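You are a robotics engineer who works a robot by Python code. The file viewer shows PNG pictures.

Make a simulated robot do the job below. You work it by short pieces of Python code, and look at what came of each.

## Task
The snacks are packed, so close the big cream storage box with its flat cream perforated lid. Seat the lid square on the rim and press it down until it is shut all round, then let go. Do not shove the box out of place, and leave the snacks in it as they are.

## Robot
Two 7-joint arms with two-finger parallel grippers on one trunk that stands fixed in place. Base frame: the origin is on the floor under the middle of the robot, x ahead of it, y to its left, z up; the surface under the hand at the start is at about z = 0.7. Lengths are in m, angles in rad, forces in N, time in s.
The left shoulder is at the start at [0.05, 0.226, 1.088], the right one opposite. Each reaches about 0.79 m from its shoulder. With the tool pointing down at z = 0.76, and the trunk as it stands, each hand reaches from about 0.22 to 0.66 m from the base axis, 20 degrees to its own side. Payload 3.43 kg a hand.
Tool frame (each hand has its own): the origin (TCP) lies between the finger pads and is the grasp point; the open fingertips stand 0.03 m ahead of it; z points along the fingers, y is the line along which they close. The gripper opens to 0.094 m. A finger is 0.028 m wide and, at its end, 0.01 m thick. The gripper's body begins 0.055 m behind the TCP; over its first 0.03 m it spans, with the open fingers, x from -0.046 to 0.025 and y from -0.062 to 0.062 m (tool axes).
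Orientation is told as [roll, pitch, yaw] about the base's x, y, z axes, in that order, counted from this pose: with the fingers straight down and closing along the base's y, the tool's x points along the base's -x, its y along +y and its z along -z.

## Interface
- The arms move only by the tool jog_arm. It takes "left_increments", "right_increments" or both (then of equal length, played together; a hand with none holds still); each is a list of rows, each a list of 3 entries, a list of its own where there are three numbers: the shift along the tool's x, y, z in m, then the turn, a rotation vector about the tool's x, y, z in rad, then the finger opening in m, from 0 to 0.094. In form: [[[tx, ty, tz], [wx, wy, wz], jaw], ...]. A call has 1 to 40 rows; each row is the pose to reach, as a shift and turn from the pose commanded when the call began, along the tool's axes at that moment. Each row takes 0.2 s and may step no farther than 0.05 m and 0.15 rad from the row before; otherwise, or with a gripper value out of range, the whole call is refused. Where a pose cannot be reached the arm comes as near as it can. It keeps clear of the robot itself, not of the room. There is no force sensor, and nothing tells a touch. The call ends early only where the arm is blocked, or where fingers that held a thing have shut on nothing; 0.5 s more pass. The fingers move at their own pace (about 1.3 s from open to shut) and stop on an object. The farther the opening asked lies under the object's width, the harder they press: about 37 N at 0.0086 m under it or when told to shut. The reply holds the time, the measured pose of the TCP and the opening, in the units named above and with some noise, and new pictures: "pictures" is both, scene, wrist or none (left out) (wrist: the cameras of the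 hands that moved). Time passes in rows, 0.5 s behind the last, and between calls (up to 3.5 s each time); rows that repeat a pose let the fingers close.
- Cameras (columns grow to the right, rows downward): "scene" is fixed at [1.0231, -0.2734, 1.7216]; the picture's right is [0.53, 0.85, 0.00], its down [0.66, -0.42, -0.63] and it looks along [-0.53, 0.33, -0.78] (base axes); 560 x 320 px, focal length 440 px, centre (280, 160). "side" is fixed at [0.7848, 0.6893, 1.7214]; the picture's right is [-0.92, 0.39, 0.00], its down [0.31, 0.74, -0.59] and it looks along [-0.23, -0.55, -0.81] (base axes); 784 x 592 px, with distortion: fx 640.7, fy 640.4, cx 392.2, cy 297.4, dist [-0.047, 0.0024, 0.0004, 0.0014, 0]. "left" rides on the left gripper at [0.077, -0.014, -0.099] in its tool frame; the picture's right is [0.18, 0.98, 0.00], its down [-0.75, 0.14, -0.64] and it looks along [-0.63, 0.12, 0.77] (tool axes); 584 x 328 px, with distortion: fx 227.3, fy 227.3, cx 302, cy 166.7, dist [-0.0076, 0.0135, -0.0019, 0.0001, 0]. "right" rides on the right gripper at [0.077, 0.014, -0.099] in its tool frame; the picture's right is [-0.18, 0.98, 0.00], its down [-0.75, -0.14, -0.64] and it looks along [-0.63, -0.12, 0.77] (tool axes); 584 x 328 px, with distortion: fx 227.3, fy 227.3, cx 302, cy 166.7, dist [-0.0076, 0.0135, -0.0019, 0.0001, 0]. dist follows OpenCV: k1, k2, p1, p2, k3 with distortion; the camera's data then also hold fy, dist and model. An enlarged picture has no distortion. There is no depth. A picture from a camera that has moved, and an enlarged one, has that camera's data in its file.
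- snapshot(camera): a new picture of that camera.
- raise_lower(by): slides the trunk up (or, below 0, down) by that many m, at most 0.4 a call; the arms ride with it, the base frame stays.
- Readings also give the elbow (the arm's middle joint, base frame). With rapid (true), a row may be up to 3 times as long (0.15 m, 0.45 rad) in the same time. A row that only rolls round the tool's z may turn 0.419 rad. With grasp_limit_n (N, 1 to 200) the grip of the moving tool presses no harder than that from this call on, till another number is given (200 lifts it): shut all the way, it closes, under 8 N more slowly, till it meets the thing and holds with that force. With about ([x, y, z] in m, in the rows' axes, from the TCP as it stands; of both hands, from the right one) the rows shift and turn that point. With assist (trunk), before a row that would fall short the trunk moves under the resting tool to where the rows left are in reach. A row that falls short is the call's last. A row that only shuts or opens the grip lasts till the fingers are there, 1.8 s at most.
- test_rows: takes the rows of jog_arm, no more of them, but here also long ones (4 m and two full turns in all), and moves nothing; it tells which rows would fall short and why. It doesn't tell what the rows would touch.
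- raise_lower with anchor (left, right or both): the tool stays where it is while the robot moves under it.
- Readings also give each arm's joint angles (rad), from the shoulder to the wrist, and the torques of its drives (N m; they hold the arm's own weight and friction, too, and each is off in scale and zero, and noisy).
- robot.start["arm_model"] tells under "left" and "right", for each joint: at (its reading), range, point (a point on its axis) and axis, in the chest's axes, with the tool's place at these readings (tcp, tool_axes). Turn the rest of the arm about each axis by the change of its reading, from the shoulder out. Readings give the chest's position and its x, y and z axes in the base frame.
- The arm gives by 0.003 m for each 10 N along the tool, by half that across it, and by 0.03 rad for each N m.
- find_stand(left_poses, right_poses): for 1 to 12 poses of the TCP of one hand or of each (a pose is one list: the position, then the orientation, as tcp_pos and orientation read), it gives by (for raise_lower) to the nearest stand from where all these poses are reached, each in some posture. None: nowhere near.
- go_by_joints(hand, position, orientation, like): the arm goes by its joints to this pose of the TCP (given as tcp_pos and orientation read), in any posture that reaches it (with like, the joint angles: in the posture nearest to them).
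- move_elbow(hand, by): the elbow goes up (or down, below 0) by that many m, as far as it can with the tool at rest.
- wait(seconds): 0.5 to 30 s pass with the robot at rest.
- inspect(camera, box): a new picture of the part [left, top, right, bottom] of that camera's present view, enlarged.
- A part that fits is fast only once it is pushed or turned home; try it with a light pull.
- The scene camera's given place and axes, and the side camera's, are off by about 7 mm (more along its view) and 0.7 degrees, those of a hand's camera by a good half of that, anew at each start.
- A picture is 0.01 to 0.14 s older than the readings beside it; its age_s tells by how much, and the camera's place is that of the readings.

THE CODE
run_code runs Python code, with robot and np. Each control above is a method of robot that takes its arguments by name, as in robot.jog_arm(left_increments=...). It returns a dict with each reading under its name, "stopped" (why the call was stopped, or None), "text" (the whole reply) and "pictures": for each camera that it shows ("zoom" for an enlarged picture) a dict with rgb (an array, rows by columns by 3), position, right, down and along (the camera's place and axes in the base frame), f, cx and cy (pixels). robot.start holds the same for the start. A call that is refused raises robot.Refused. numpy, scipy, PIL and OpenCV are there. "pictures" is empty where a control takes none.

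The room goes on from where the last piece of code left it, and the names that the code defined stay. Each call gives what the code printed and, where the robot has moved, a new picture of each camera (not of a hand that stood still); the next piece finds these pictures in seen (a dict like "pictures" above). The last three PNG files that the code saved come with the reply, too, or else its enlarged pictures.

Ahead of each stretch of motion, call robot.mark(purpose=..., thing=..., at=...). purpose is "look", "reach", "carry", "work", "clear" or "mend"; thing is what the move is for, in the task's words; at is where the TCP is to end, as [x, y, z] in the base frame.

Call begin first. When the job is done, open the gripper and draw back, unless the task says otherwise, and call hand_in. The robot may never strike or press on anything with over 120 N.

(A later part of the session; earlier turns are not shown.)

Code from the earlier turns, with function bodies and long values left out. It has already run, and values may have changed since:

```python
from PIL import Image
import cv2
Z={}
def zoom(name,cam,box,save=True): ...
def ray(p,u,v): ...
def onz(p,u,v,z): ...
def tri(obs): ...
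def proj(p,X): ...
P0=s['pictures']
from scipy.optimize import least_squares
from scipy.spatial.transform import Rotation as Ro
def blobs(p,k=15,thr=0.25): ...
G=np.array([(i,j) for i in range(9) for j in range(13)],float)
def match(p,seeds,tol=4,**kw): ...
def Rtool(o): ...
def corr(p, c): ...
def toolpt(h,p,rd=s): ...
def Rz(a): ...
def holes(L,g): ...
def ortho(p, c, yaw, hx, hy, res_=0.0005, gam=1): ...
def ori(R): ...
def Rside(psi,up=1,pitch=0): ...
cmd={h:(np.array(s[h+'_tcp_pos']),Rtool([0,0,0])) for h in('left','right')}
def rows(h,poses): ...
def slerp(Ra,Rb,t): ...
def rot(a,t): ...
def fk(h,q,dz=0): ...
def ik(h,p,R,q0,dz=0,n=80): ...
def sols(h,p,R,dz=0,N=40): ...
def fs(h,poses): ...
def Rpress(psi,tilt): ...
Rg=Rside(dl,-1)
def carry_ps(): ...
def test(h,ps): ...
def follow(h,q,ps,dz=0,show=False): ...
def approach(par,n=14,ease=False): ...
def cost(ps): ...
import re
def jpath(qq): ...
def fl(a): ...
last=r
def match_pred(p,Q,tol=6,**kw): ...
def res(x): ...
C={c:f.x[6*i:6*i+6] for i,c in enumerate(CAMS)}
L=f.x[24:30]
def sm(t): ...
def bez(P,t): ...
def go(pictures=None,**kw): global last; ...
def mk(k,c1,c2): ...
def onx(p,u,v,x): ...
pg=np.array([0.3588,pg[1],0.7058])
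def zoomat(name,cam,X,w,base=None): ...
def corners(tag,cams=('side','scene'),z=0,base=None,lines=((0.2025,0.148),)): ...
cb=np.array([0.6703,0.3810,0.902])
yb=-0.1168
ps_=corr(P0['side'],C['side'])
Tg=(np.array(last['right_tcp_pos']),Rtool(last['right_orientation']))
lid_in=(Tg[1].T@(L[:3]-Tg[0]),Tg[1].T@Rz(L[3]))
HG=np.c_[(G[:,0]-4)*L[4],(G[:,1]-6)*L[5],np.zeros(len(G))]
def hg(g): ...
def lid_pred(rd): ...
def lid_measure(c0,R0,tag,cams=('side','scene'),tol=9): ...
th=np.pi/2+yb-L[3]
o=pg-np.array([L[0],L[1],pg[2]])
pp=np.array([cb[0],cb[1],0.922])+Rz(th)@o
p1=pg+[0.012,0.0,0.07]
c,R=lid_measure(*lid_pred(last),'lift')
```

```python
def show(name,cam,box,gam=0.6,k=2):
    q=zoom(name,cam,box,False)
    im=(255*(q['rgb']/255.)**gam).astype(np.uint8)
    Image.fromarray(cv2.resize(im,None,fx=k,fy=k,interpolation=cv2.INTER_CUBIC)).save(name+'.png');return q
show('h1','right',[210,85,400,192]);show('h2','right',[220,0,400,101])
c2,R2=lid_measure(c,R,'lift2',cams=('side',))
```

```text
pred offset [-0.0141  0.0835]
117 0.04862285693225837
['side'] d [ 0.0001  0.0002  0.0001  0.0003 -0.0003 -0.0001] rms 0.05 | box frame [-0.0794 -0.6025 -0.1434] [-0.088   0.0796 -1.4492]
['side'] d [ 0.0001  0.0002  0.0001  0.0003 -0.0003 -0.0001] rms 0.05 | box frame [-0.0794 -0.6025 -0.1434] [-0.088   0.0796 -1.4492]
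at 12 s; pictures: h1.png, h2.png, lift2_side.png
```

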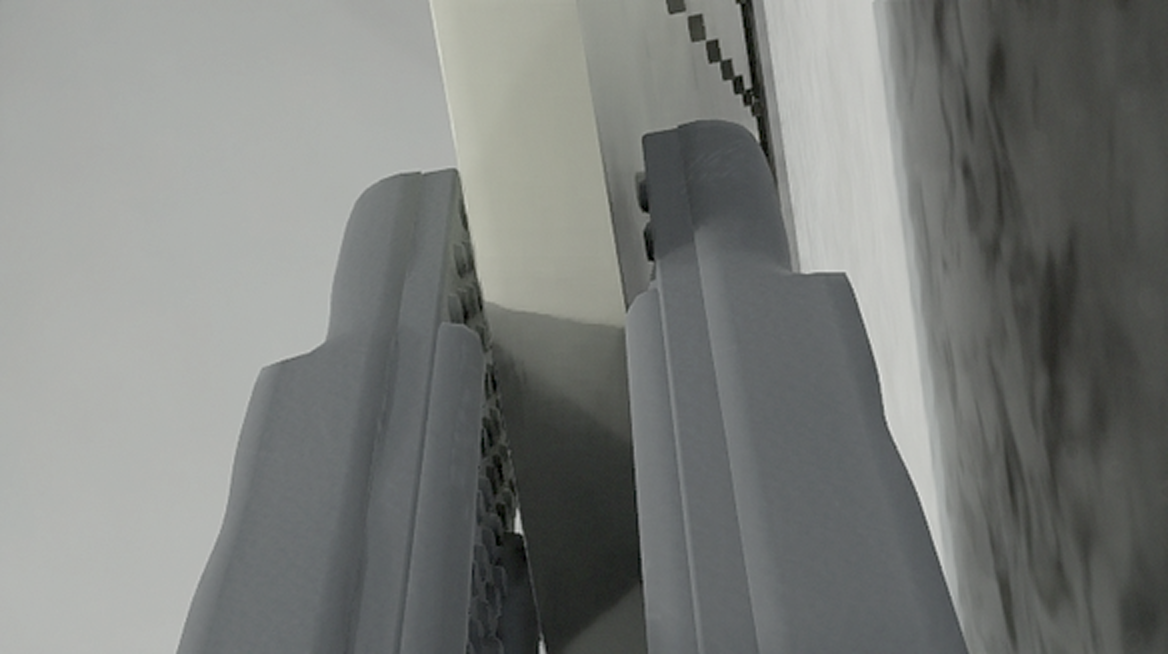

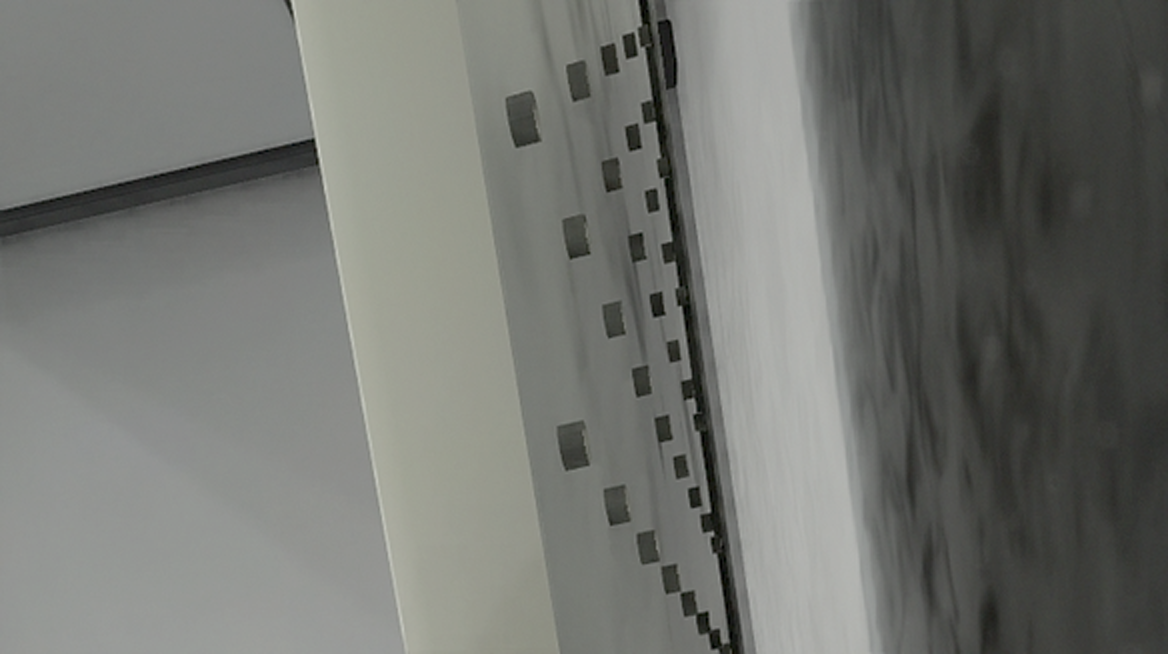

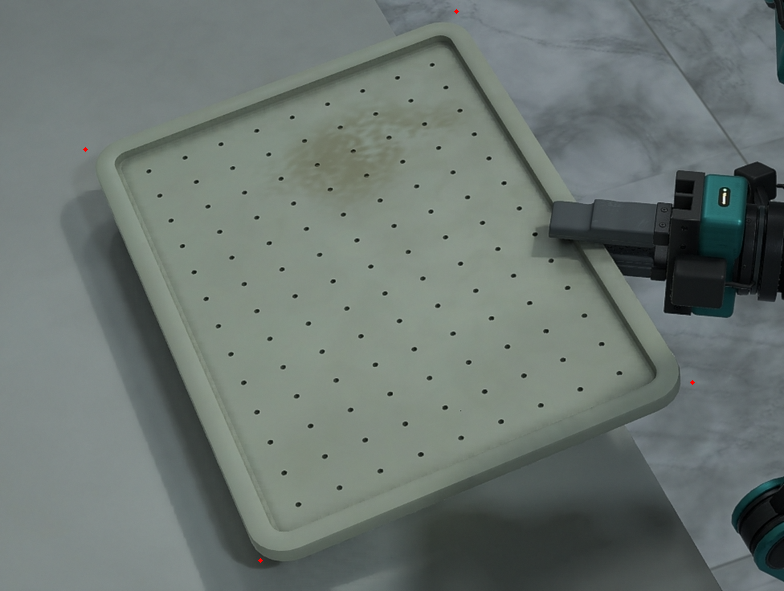

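```python
def set_lid_in(c,R):
    global lid_cmd,lid_in
    P,Rc=cmd['right'];lid_cmd=(Rc.T@(c-P),Rc.T@R)
    P=np.array(last['right_tcp_pos']);Rc=Rtool(last['right_orientation']);lid_in=(Rc.T@(c-P),Rc.T@R)
set_lid_in(c,R)
def lid_target(tilt,dz,dy=0,dx=0):
    Rl=Rz(yb+np.pi/2)@Ro.from_rotvec([0,tilt,0]).as_matrix()
    hinge=cb+Rz(yb)@[dx,0.1445+dy,-0.005+dz]
    return hinge-Rl@[0.1445,0,0],Rl
def tcp_for(cl_,Rl):
    Rc=Rl@lid_cmd[1].T;return cl_-Rc@lid_cmd[0],Rc
ph,Rh=tcp_for(*lid_target(0.10,0.022));print(ph,ori(Rh),tcp_for(*lid_target(0.10,0))[0])
pA,RA=cmd['right']
edge=np.array([[a,b,-0.005] for a in np.linspace(-.152,.152,13) for b in np.linspace(-.207,.207,17)])
ps=[]
for t in np.linspace(0,1,29)[1:]:
    u=sm(t)
    P=bez([pA,pA+[0.06,0,0.22],ph+[-0.03,-0.25,0.045],ph+[0,-0.01,0.035],ph],u)
    Rr=slerp(RA,Rh,sm(np.clip((u-0.05)/0.88,0,1)));ps.append((P,Rr,0.0))
    W=(edge@lid_cmd[1].T+lid_cmd[0])@Rr.T+P;Bx=(W-cb)@Rz(yb)
    dd=np.linalg.norm(np.maximum(np.c_[abs(Bx[:,0])-.202,abs(Bx[:,1])-.148,Bx[:,2]],0),axis=1).min()
    dl_=min(np.linalg.norm(W-toolpt('left',[0,y,0.03]),axis=1).min() for y in(-.052,.052))
    print(np.round(P,3),'box %.3f left %.3f xmin %.2f xmax %.2f ymin %.2f'%(dd,dl_,W[:,0].min(),W[:,0].max(),W[:,1].min()))
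pl,Rl_=tcp_for(*lid_target(0.10,0))
print(test('right',ps+[(pl,Rl_,0),(pl-[0.005,0.05,0.005],Rl_,0.03)])['text'])
```

```text
[0.6036 0.2382 0.9494] [-1.5788 -0.0037  2.4979] [0.6036 0.2382 0.9274]
[ 0.372 -0.159  0.779] box 0.231 left 0.429 xmin 0.37 xmax 0.67 ymin -0.42
[ 0.374 -0.159  0.788] box 0.231 left 0.424 xmin 0.37 xmax 0.68 ymin -0.42
[ 0.379 -0.158  0.803] box 0.229 left 0.415 xmin 0.38 xmax 0.68 ymin -0.41
[ 0.385 -0.157  0.821] box 0.227 left 0.404 xmin 0.38 xmax 0.69 ymin -0.41
[ 0.394 -0.153  0.841] box 0.221 left 0.391 xmin 0.39 xmax 0.70 ymin -0.41
[ 0.405 -0.147  0.863] box 0.208 left 0.376 xmin 0.40 xmax 0.71 ymin -0.40
[ 0.418 -0.139  0.884] box 0.189 left 0.359 xmin 0.41 xmax 0.73 ymin -0.39
[ 0.432 -0.127  0.904] box 0.162 left 0.341 xmin 0.41 xmax 0.76 ymin -0.38
[ 0.448 -0.111  0.923] box 0.127 left 0.321 xmin 0.42 xmax 0.79 ymin -0.36
[ 0.466 -0.091  0.939] box 0.086 left 0.298 xmin 0.42 xmax 0.82 ymin -0.34
[ 0.483 -0.068  0.952] box 0.041 left 0.273 xmin 0.42 xmax 0.86 ymin -0.31
[ 0.501 -0.042  0.963] box 0.023 left 0.245 xmin 0.43 xmax 0.89 ymin -0.27
[ 0.518 -0.013  0.971] box 0.031 left 0.215 xmin 0.43 xmax 0.91 ymin -0.22
[0.535 0.018 0.976] box 0.036 left 0.185 xmin 0.43 xmax 0.93 ymin -0.17
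[0.549 0.049 0.979] box 0.039 left 0.158 xmin 0.43 xmax 0.94 ymin -0.11
[0.562 0.081 0.98 ] box 0.041 left 0.135 xmin 0.43 xmax 0.94 ymin -0.06
[0.573 0.111 0.979] box 0.040 left 0.116 xmin 0.43 xmax 0.93 ymin -0.00
[0.582 0.139 0.977] box 0.039 left 0.103 xmin 0.43 xmax 0.93 ymin 0.05
[0.589 0.164 0.975] box 0.036 left 0.095 xmin 0.44 xmax 0.92 ymin 0.10
[0.594 0.186 0.971] box 0.033 left 0.092 xmin 0.44 xmax 0.91 ymin 0.13
[0.598 0.203 0.968] box 0.030 left 0.091 xmin 0.44 xmax 0.90 ymin 0.16
[0.601 0.216 0.964] box 0.026 left 0.091 xmin 0.44 xmax 0.89 ymin 0.18
[0.602 0.226 0.96 ] box 0.022 left 0.093 xmin 0.45 xmax 0.89 ymin 0.19
[0.603 0.232 0.957] box 0.019 left 0.096 xmin 0.45 xmax 0.89 ymin 0.20
[0.603 0.236 0.954] box 0.016 left 0.098 xmin 0.45 xmax 0.89 ymin 0.20
[0.604 0.237 0.951] box 0.014 left 0.099 xmin 0.45 xmax 0.89 ymin 0.21
[0.604 0.238 0.95 ] box 0.012 left 0.100 xmin 0.45 xmax 0.89 ymin 0.21
[0.604 0.238 0.949] box 0.012 left 0.101 xmin 0.45 xmax 0.89 ymin 0.21
every row is in reach
at 12 s; pictures: scene, side
```

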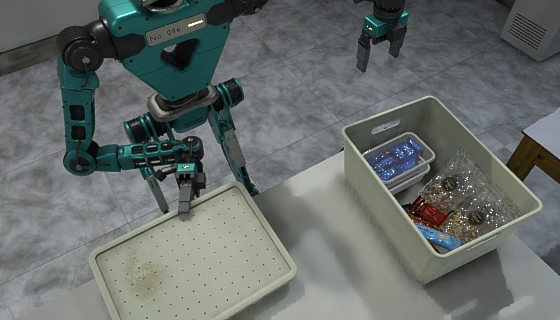

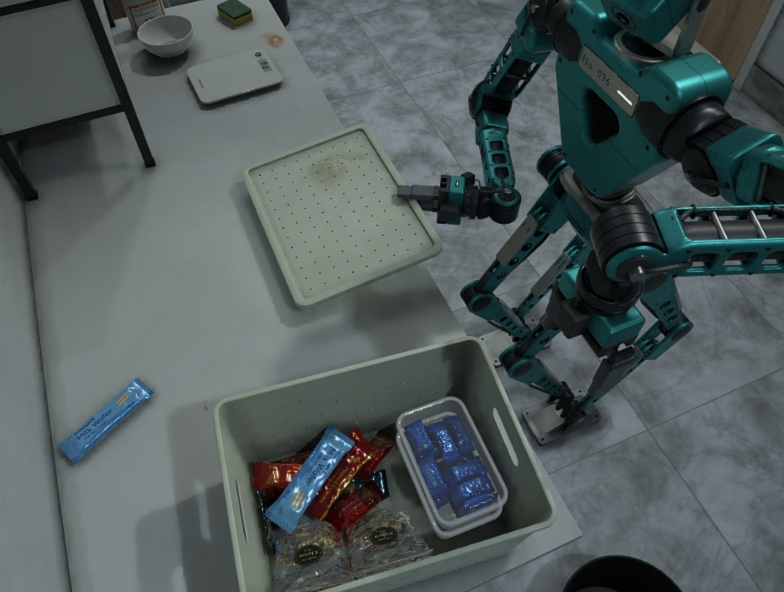

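```python
ps=[]
for t in np.linspace(0,1,29)[1:]:
    u=sm(t)
    P=bez([pA,pA+[0.06,0,0.245],ph+[-0.03,-0.25,0.055],ph+[0,-0.01,0.035],ph],u)
    ps.append((P,slerp(RA,Rh,sm(np.clip((u-0.05)/0.88,0,1))),0.0))
go(right=ps)
c,R=lid_measure(*lid_pred(last),'hov')
ct,Rt=lid_target(0.10,0.022);print('target',Rz(yb).T@(ct-cb))
print('hinge',Rz(yb).T@(c+R@[0.1445,0,0]-cb))
show('hov_left','left',[150,60,430,217],0.8)
```

```text
right [0.5043, -0.0371, 0.9758] err [-0.0993 -0.2753  0.0264] [-0.0014  0.0036 -0.9498] open 0.0002 
 q [0.564, 0.232, -0.979, 2.044, -0.737, -1.311, -0.534] tau [8.71, -1.15, 3.33, 3.78, -0.78, 0.69, -0.11] elbow [0.2196, -0.2797, 0.8411]
stopped stopped in row 13 (right hand): the held thing left the tool; the commanded pose is now the measured one clock 14.6 chest [-0.0013, -0.0001, 1.0881]
numpy/_core/fromnumeric.py:3860: RuntimeWarning: Mean of empty slice.
  return _methods._mean(a, axis=axis, dtype=dtype,
numpy/_core/_methods.py:136: RuntimeWarning: invalid value encountered in divide
  ret = um.true_divide(
pred offset [nan nan]
side no match OpenCV(4.12.0) /io/opencv/modules/calib3d/src/fundam.cpp:390: error: (-28:Unknown error code -28) The input arrays should have at least 4 corresponding point sets to calculate Homography in function 'findHomography'

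pred offset [-0.2827 -0.6841]
9 0.21193488177563632
['scene'] d [ 0.1179 -0.2006  0.3534  0.1314 -0.6553 -0.4235] rms 17.67 | box frame [ 0.174  -0.5739  0.4107] [ 0.4216 -0.435  -1.3547]
['scene'] d [ 0.1179 -0.2006  0.3534  0.1314 -0.6553 -0.4235] rms 17.67 | box frame [ 0.174  -0.5739  0.4107] [ 0.4216 -0.435  -1.3547]
target [-0.      0.0007  0.0314]
hinge [ 0.2945 -0.55    0.4869]
at 15 s; pictures: scene, right, side, hov_side.png, hov_scene.png, hov_left.png
```

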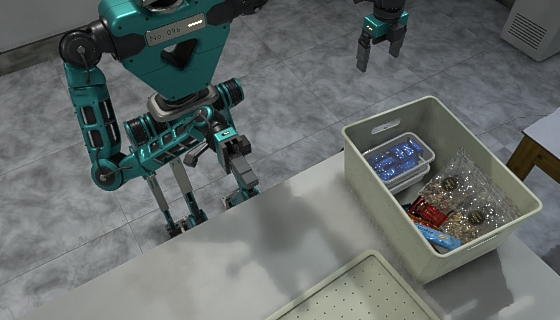

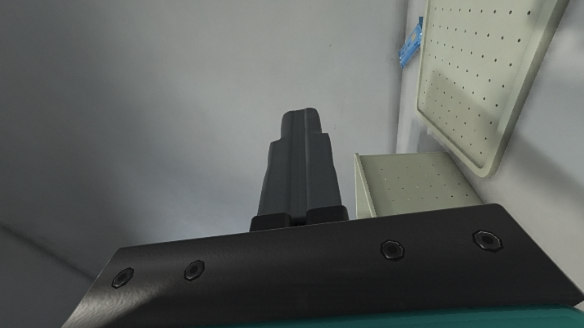

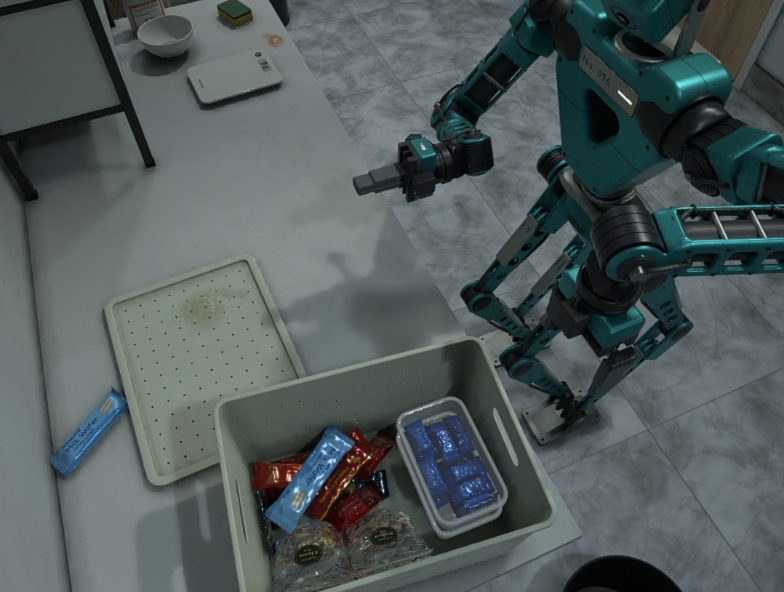

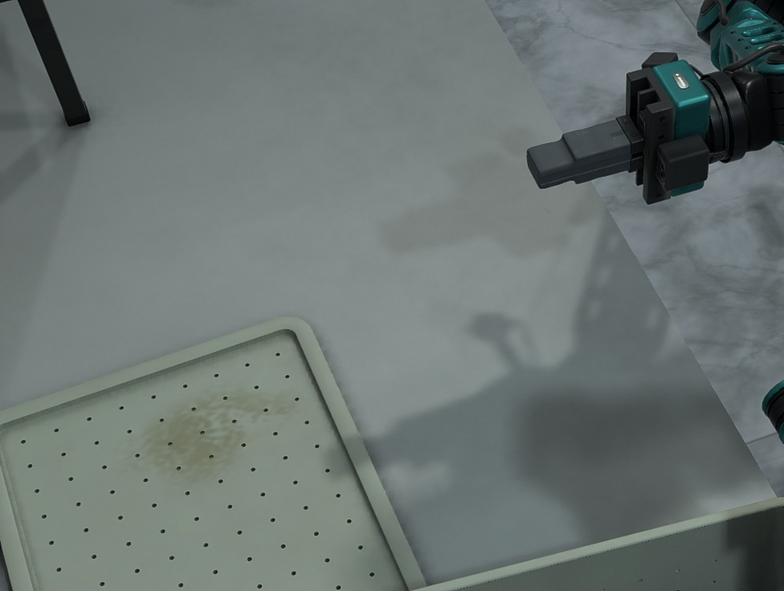

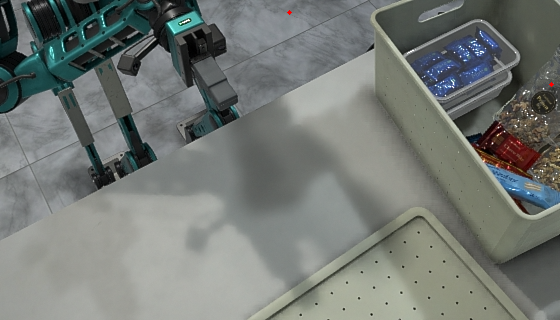

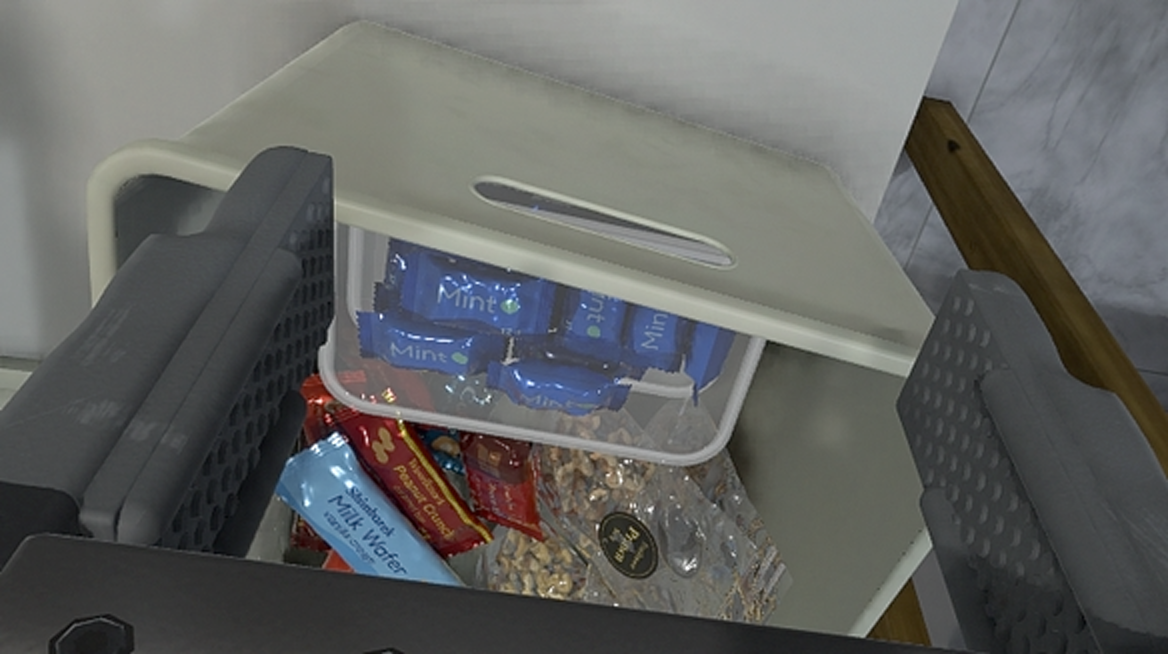

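```python
cmd['right']=(np.array(last['right_tcp_pos']),Rtool(last['right_orientation']))
zoom('fall_side','side',[30,240,370,497])
corners('rim2')
a=corr(P0['side'],C['side'])
print('wafer before',onz(a,146,386,0.705),onz(a,66,455,0.705),'after',onz(a,119,396,0.705),onz(a,58,468,0.705))
show('fall_right','right',[350,0,584,215],0.8)
```

```text
wafer before [0.9715 0.0201 0.705 ] [1.1222 0.0983 0.705 ] after [1.02   0.0213 0.705 ] [1.1376 0.1166 0.705 ]
at 15 s; pictures: fall_side.png, rim2.png, fall_right.png
```

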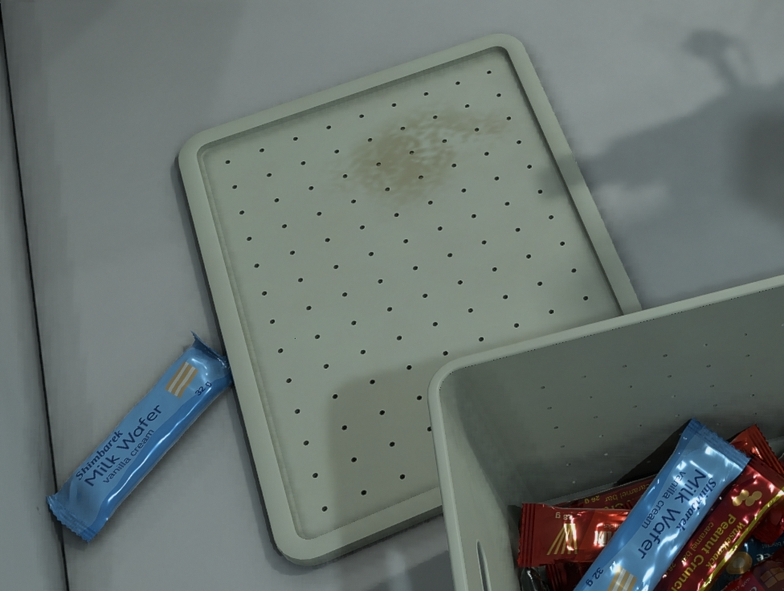

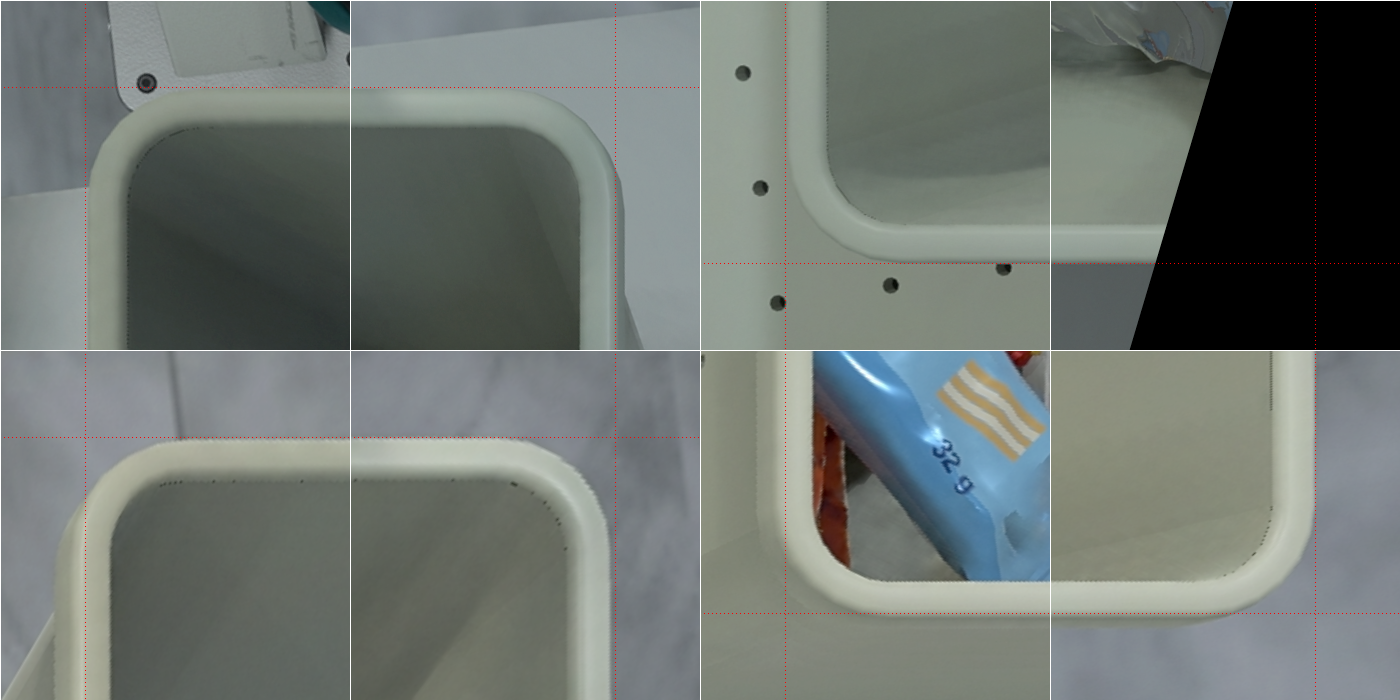

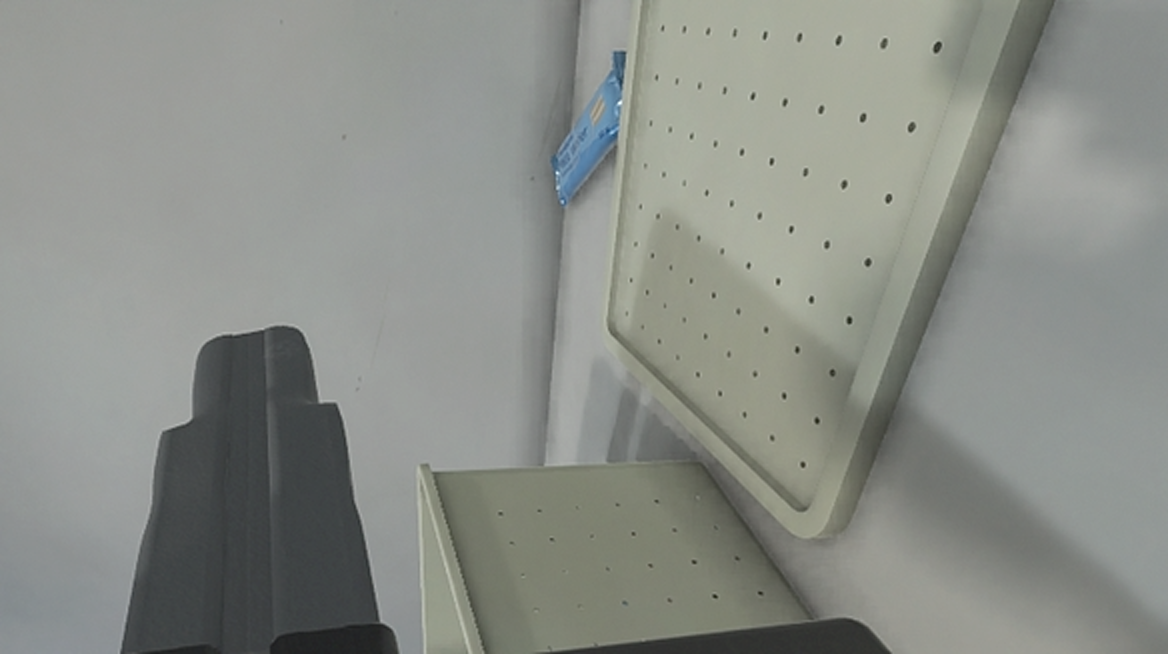

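```python
p=corr(Z['fall_side'],C['side'])
h00,h80,h812=[onz(p,*uv,0.7047) for uv in((489,72),(228,162),(324,509))]
c0=(h00+h812)/2;yw=np.arctan2(*(h80-h00)[[1,0]]);print(c0,yw)
c,R=lid_measure(c0,Rz(yw),'fall',cams=('side',));print(c,Ro.from_matrix(R).as_rotvec())
cL,yL=np.array([c[0],c[1],0.7047]),Ro.from_matrix(R).as_rotvec()[2]
print('corners',np.array([[a*.152,b*.207,0] for a in(-1,1) for b in(-1,1)])@Rz(yL).T+cL)
qn=np.array(last['right_joint angles'])
for gy in(0,-0.02,-0.05):
  for pit in(30,40,50):
    for dz in(0,-0.06,-0.11):
        tip=cL+Rz(yL)@[-0.105,gy,0.008];psi=np.arctan2(tip[1]+0.2256,tip[0]-0.05);Rr=Rside(psi,-1,np.radians(pit))
        P=tip-0.03*Rr[:,2]-[0,0,dz]
        w=np.linalg.norm(P-0.19*Rr[:,2]-[0.05,-0.2256,1.088])
        print(gy,pit,dz,round(w,3),test('right',[(P,Rr,0)])['text'][:120])
```

```text
[0.8559 0.005  0.7047] 0.03388453882699311
pred offset [-0.0878 -0.4242]
101 0.05793043927890379
['side'] d [-0.0002  0.0003  0.001   0.0003 -0.0079  0.0045] rms 0.06 | box frame [ 0.2279 -0.3515 -0.1963] [ 0.0066 -0.0056 -1.4156]
['side'] d [-0.0002  0.0003  0.001   0.0003 -0.0079  0.0045] rms 0.06 | box frame [ 0.2279 -0.3515 -0.1963] [ 0.0066 -0.0056 -1.4156]
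[0.8557 0.0053 0.7057] [ 0.0002 -0.0079  0.0384]
corners [[ 0.7117 -0.2074  0.7047]
 [ 0.6958  0.2063  0.7047]
 [ 1.0155 -0.1957  0.7047]
 [ 0.9996  0.218   0.7047]]
0 30 0 0.607 right hand would fall short: row 1 (row 1: the arm is stretched; short by 0.01 m and 0.017 rad; the last pose is in reac
0 30 -0.06 0.583 every row is in reach
0 30 -0.11 0.568 every row is in reach
0 40 0 0.614 right hand would fall short: row 1 (row 1: the arm is stretched; short by 0.017 m and 0.035 rad; the last pose is in rea
0 40 -0.06 0.594 every row is in reach
0 40 -0.11 0.581 every row is in reach
0 50 0 0.63 right hand would fall short: row 1 (row 1: the arm is stretched; short by 0.03 m and 0.087 rad; no clear posture reaches
0 50 -0.06 0.613 right hand would fall short: row 1 (row 1: the arm is stretched; short by 0.012 m and 0.035 rad; the last pose is in rea
0 50 -0.11 0.603 right hand would fall short: row 1 (row 1: the arm is stretched; short by 0.004 m and 0.017 rad; the last pose is in rea
-0.02 30 0 0.602 right hand would fall short: row 1 (row 1: the arm is stretched; short by 0.006 m and 0.017 rad; the last pose is in rea
-0.02 30 -0.06 0.578 every row is in reach
-0.02 30 -0.11 0.563 every row is in reach
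-0.02 40 0 0.61 right hand would fall short: row 1 (row 1: the arm is stretched; short by 0.012 m and 0.035 rad; the last pose is in rea
-0.02 40 -0.06 0.589 every row is in reach
-0.02 40 -0.11 0.576 every row is in reach
-0.02 50 0 0.625 right hand would fall short: row 1 (row 1: the arm is stretched; short by 0.024 m and 0.07 rad; the last pose is in reac
-0.02 50 -0.06 0.608 right hand would fall short: row 1 (row 1: the arm is stretched; short by 0.008 m and 0.017 rad; the last pose is in rea
-0.02 50 -0.11 0.598 every row is in reach
-0.05 30 0 0.596 every row is in reach
-0.05 30 -0.06 0.572 every row is in reach
-0.05 30 -0.11 0.556 every row is in reach
-0.05 40 0 0.603 right hand would fall short: row 1 (row 1: the arm is stretched; short by 0.006 m and 0.017 rad; the last pose is in rea
-0.05 40 -0.06 0.583 every row is in reach
-0.05 40 -0.11 0.57 every row is in reach
-0.05 50 0 0.619 right hand would fall short: row 1 (row 1: the arm is stretched; short by 0.019 m and 0.052 rad; the last pose is in rea
-0.05 50 -0.06 0.601 every row is in reach
-0.05 50 -0.11 0.591 every row is in reach
at 15 s; pictures: scene, side, fall_side.png
```

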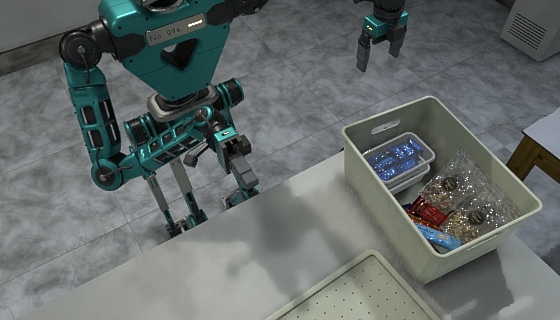

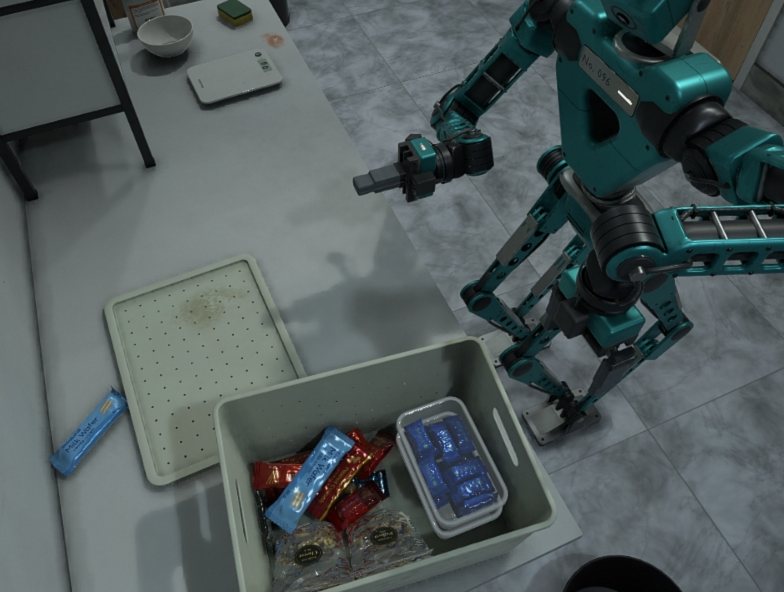

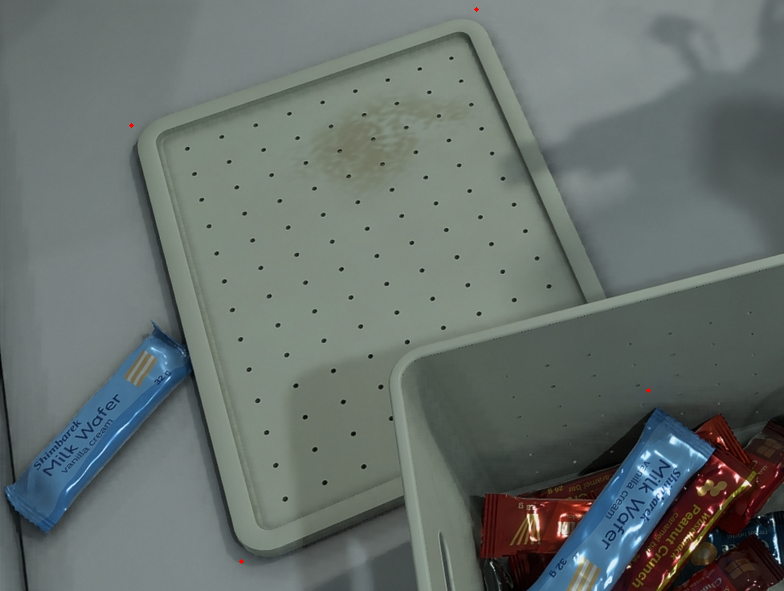

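```python
DL=np.radians(-28);DZ=np.array([0,0,0.08])
def grasp_for(cc,phi,dl=DL,depth=0.04):
    Rr=Rside(phi+dl,-1);u=Rr[:,2];ent=np.array([cc[0],cc[1],0.7065])-u*0.152/np.cos(dl)
    return ent+depth*u,ent-0.046*u,Rr
for phi in(15,22,30,38,46):
    line=f'phi {phi}: '
    for y0 in(-0.12,-0.16,-0.20,-0.24,-0.28):
        ph_=np.radians(phi);ps_=ph_+DL
        cc=np.array([0.391+0.102*np.cos(ps_)-0.014*abs(np.sin(ps_)),y0,0.7047])
        g_,pr,Rr=grasp_for(cc,ph_)
        T=Rz(np.pi/2+yb-ph_);pl=np.array([cb[0],cb[1],0.925])+T@((g_-cc)*[1,1,0])
        seq=[(np.array([0.45,-0.22,0.80]),Rside(0.4,-1,0.6)),(pr+[0.02,0,0.06],Rr),(pr,Rr),(g_,Rr),(g_+[0.03,0,0.1],Rr),(np.array([0.53,0,0.98]),Rside(0.7,-1)),(pl,T@Rr)]
        tx=test('right',[(P+DZ,R_,0.04) for P,R_ in seq])['text']
        m=re.search(r'\(row (\d+): ([^;]*)',tx)
        line+=f" | {y0}: "+('ok' if not m else m.group(1)+' '+m.group(2)[:22])
    print(line)
print(pl)
```

```text
phi 15:  | -0.12: 2 the arm would meet the | -0.16: 2 the arm would meet the | -0.2: 2 the arm would meet the | -0.24: 2 the arm would meet the | -0.28: 2 the arm would meet the
phi 22:  | -0.12: 2 the arm would meet the | -0.16: 2 the arm would meet the | -0.2: 2 the arm would meet the | -0.24: ok | -0.28: ok
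phi 30:  | -0.12: 2 the arm would meet the | -0.16: 2 the arm would meet the | -0.2: ok | -0.24: ok | -0.28: ok
phi 38:  | -0.12: 2 the arm would meet the | -0.16: ok | -0.2: ok | -0.24: ok | -0.28: ok
phi 46:  | -0.12: ok | -0.16: ok | -0.2: ok | -0.24: ok | -0.28: ok
[0.5951 0.2723 0.925 ]
at 15 s; pictures: scene, side
```

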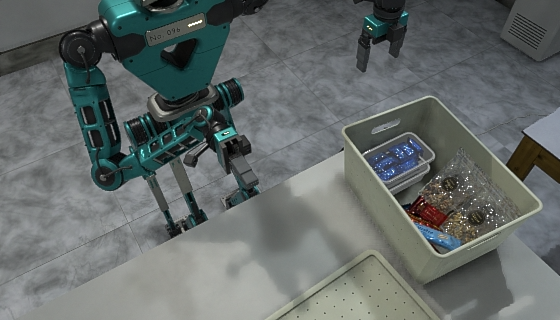

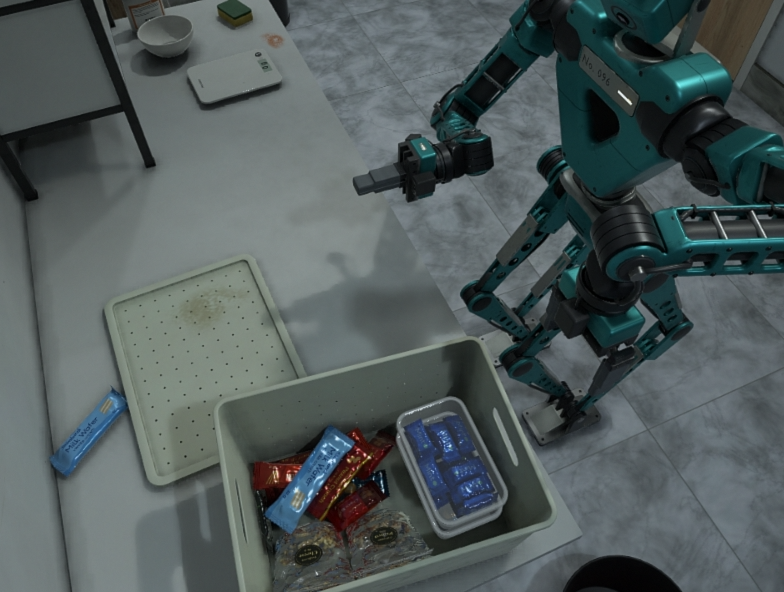

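```python
def tcp_tip(xy,z,Rr):  # rounded lower fingertip edge touching height z at xy
    return np.array([xy[0],xy[1],z+0.004])-Rr@np.array([0,0.006,0.026])
hook=np.array([-0.117,0.004,0]);h0=cL+Rz(yL)@hook
PIT=np.radians(42);Rk=Rside(np.radians(14),-1,PIT)
robot.mark(purpose='mend',thing='flat cream perforated lid',at=fl(tcp_tip(h0,0.704,Rk)))
r=robot.raise_lower(by=-0.09,anchor='left');last=r;print(r['text'])
cmd['right']=(np.array(r['right_tcp_pos']),Rtool(r['right_orientation']))
cmd['left']=(np.array(r['left_tcp_pos']),Rtool(r['left_orientation']))
def drag_sim(path,c_,yaw,hk,cc=0.21):
    for a,b in zip(path,path[1:]):
        for k in range(5):
            v=(b-a)/5;r_=(Rz(yaw)@hk)[:2];yaw+=(r_[0]*v[1]-r_[1]*v[0])/(cc**2+r_@r_)
    return path[-1][:2]-(Rz(yaw)@hk)[:2],np.degrees(yaw)
for mid in([0.52,-0.08],[0.48,-0.10],[0.56,-0.13]):
    path=[bez([h0[:2],mid,[0.395,-0.30]],t) for t in np.linspace(0,1,20)]
    print(mid,[drag_sim(path,cL,yL,hook,k) for k in(0.14,0.2,0.25)])
print(test('right',[(tcp_tip(h0,0.73,Rk),Rk,0),(tcp_tip(h0,0.703,Rk),Rk,0)]+[(tcp_tip(q_,0.703,Rside(0.25+0.3*i/19,-1,PIT)),Rside(0.25+0.3*i/19,-1,PIT),0) for i,q_ in enumerate(path)])['text'])
```

```text
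clock: 16.6
left_tcp_pos: [0.4022, 0.4008, 1.0498]
left_orientation: [0.0, 0.001, -0.001]
left_opening: 0.0938
left_joint angles: [-0.295, 2.208, 0.553, 1.517, 2.176, -1.759, 0.278]
left_joint torques: [9.09, 8.63, 4.74, -2.8, 0.15, -0.01, 0.05]
left_elbow: [0.1206, 0.4667, 1.1717]
right_tcp_pos: [0.5031, -0.0384, 0.8856]
right_orientation: [-1.575, -0.004, 1.548]
right_opening: 0.0002
right_joint angles: [0.565, 0.232, -0.979, 2.046, -0.733, -1.312, -0.538]
right_joint torques: [8.97, -2.06, 4.01, 3.6, -0.79, 0.5, -0.12]
right_elbow: [0.2212, -0.2806, 0.7505]
trunk travel left (down, up): [-0.026, 0.241]
chest position: [-0.0003, 0.0002, 0.9983]
chest axes: [[1.0, 0.0, 0.0], [0.0, 1.0, 0.0], [0.0, 0.0, 1.0]]
[0.52, -0.08] [(array([ 0.4879, -0.2288]), np.float64(39.41798030459559)), (array([ 0.4983, -0.2449]), np.float64(30.03723614592849)), (array([ 0.5037, -0.2566]), np.float64(23.733862977593613))]
[0.48, -0.1] [(array([ 0.487 , -0.2276]), np.float64(40.17844334513792)), (array([ 0.4979, -0.2443]), np.float64(30.394873424746475)), (array([ 0.5036, -0.2562]), np.float64(23.929335704044707))]
[0.56, -0.13] [(array([ 0.492 , -0.2345]), np.float64(35.99571930466662)), (array([ 0.4999, -0.2481]), np.float64(28.300377234760543)), (array([ 0.5044, -0.2584]), np.float64(22.747099264917658))]
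every row is in reach
at 17 s; pictures: scene, right, side
```

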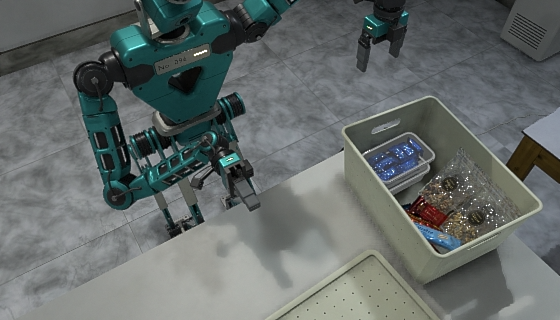

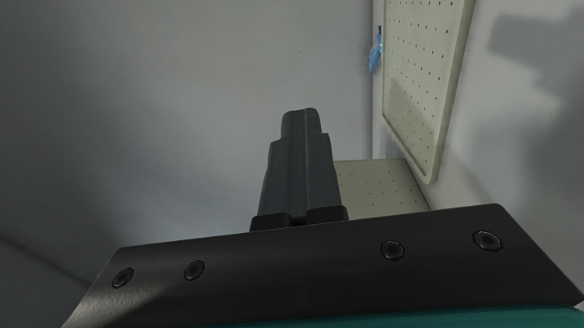

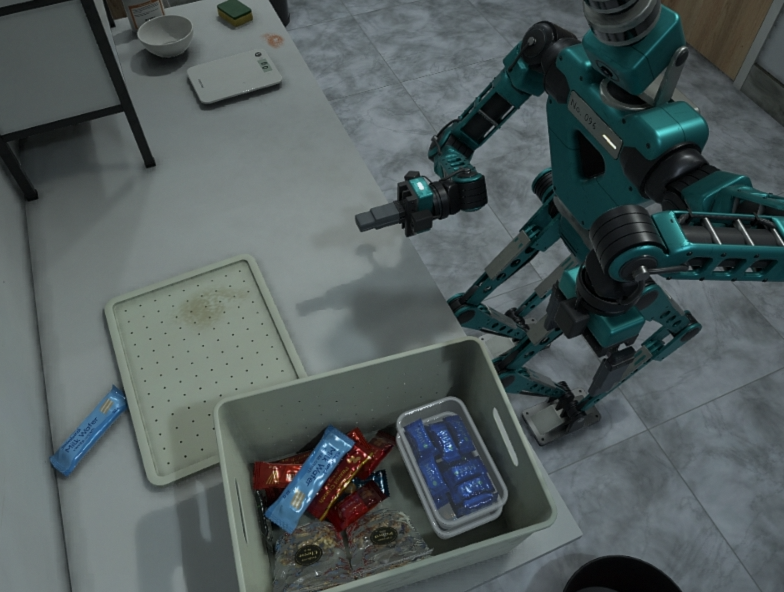

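```python
Rk=Rside(np.radians(10),-1,PIT);pk=tcp_tip(h0,0.7037,Rk);pA,RA=cmd['right']
ps=[(bez([pA,pA+[0.14,0.02,-0.04],pk+[0,0,0.06],pk],sm(t)),slerp(RA,Rk,sm(min(1,1.25*t))),0.0) for t in np.linspace(0,1,15)[1:]]
go(right=ps)
c,R=lid_measure(cL,Rz(yL),'hk',cams=('side',))
show('hk_right','right',[210,60,420,178],0.7)
```

```text
right [0.7239, 0.0018, 0.7327] err [ 0.0004 -0.0003  0.0031] [-0.0036 -0.0029 -0.0003] open 0.0002 
 q [1.133, -0.187, -0.775, 0.492, 0.248, -0.759, -1.07] tau [14.5, -1.19, 1.34, 3.34, -0.08, 0.6, -0.06] elbow [0.3236, -0.1574, 0.8838]
stopped None clock 19.6 chest [-0.0005, 0.0001, 0.9987]
pred offset [-0.49   -0.3227]
100 0.06027317788061677
['side'] d [ 0.0003 -0.      0.0005  0.0001 -0.0054 -0.0006] rms 0.06 | box frame [ 0.2281 -0.3515 -0.1968] [ 0.0044 -0.0039 -1.4162]
['side'] d [ 0.0003 -0.      0.0005  0.0001 -0.0054 -0.0006] rms 0.06 | box frame [ 0.2281 -0.3515 -0.1968] [ 0.0044 -0.0039 -1.4162]
at 20 s; pictures: scene, right, side, hk_side.png, hk_right.png
```

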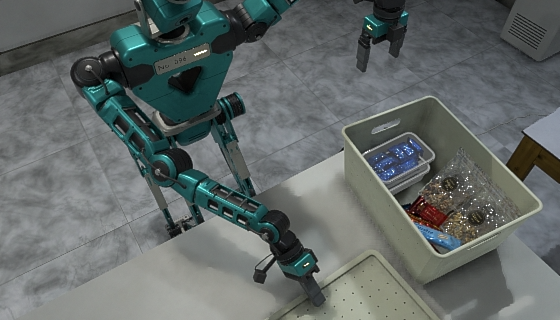

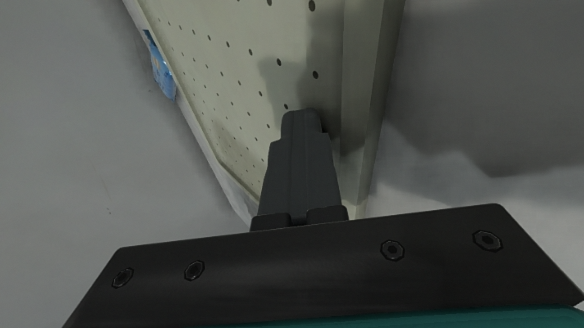

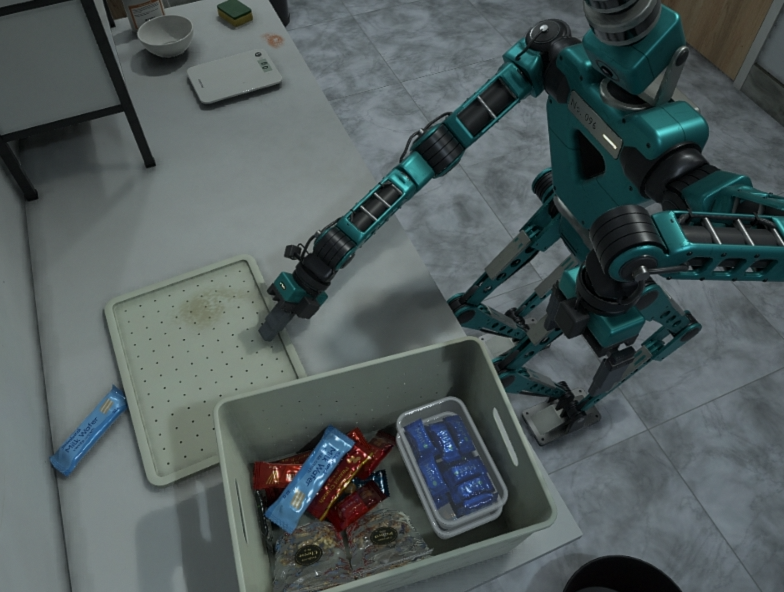

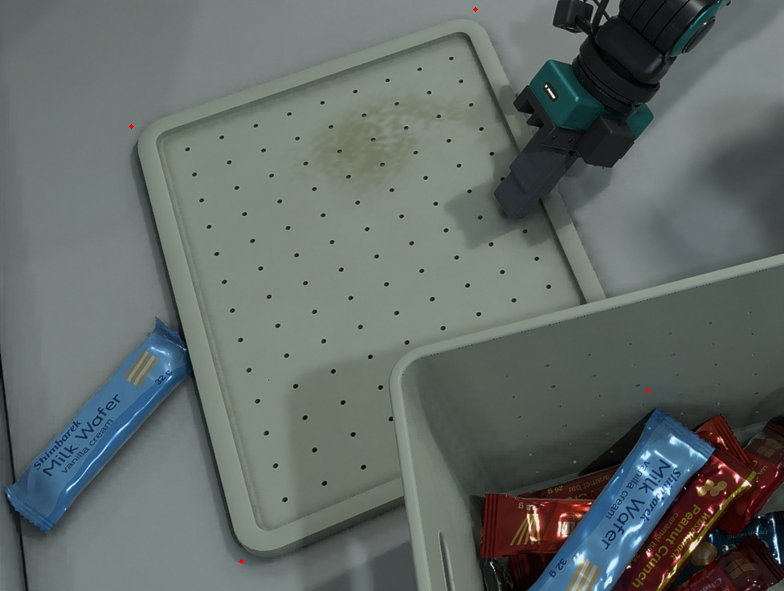

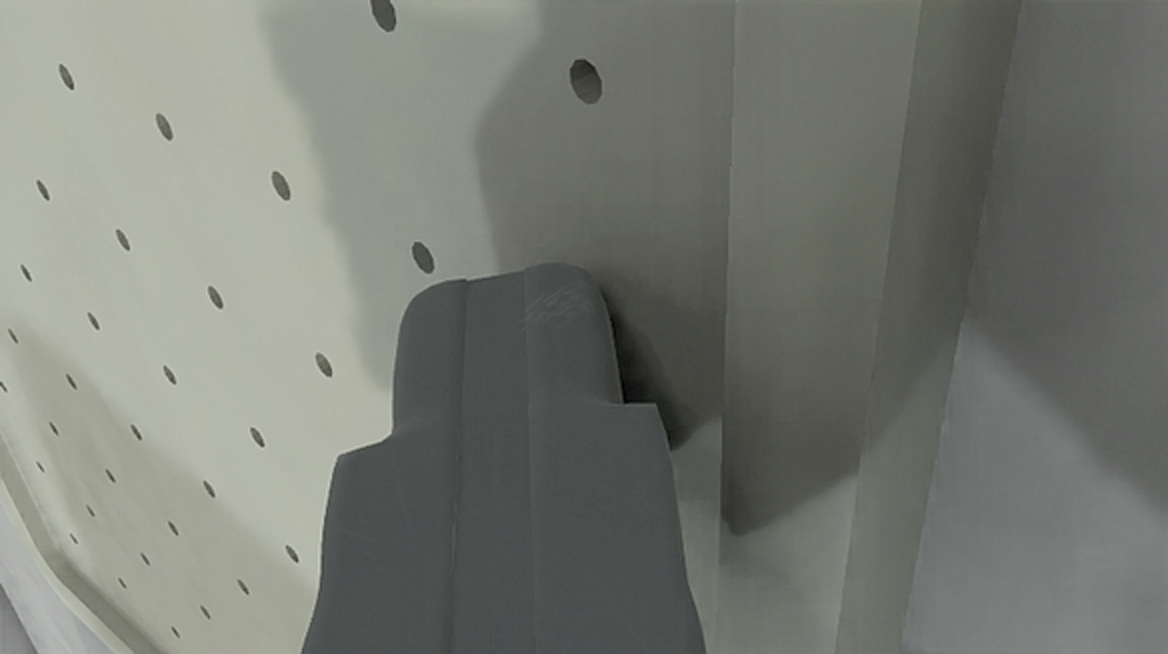

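```python
ctrl=[h0[:2],[0.52,-0.075],[0.395,-0.295]]
def dragpose(t,z=0.7042):
    Rr=Rside(np.radians(10+28*t),-1,PIT);return (tcp_tip(bez(ctrl,t),z,Rr),Rr,0.0)
robot.mark(purpose='mend',thing='flat cream perforated lid',at=fl(dragpose(1)[0]))
go(right=[dragpose(0.5*sm(t)) for t in np.linspace(0,1,17)[1:]])
path=[bez(ctrl,t) for t in np.linspace(0,0.5,20)];print(drag_sim(path,cL,yL,hook),path[-1])
zoom('d1','side',[30,150,480,490])
```

```text
right [0.5303, -0.1139, 0.7304] err [0.0009 0.0024 0.0003] [ 0.0047 -0.008   0.0023] open 0.0002 
 q [0.543, 0.553, -0.728, 1.894, 0.457, -1.11, -1.131] tau [6.93, 4.3, 3.07, 2.01, 0.02, -0.06, -0.06] elbow [0.1987, -0.3752, 0.7794]
stopped None clock 23.1 chest [-0.0005, 0.0003, 0.9987]
(array([ 0.6581, -0.0869]), np.float64(13.374607654991967)) [ 0.5434 -0.1101]
at 23 s; pictures: scene, right, side, d1.png
```

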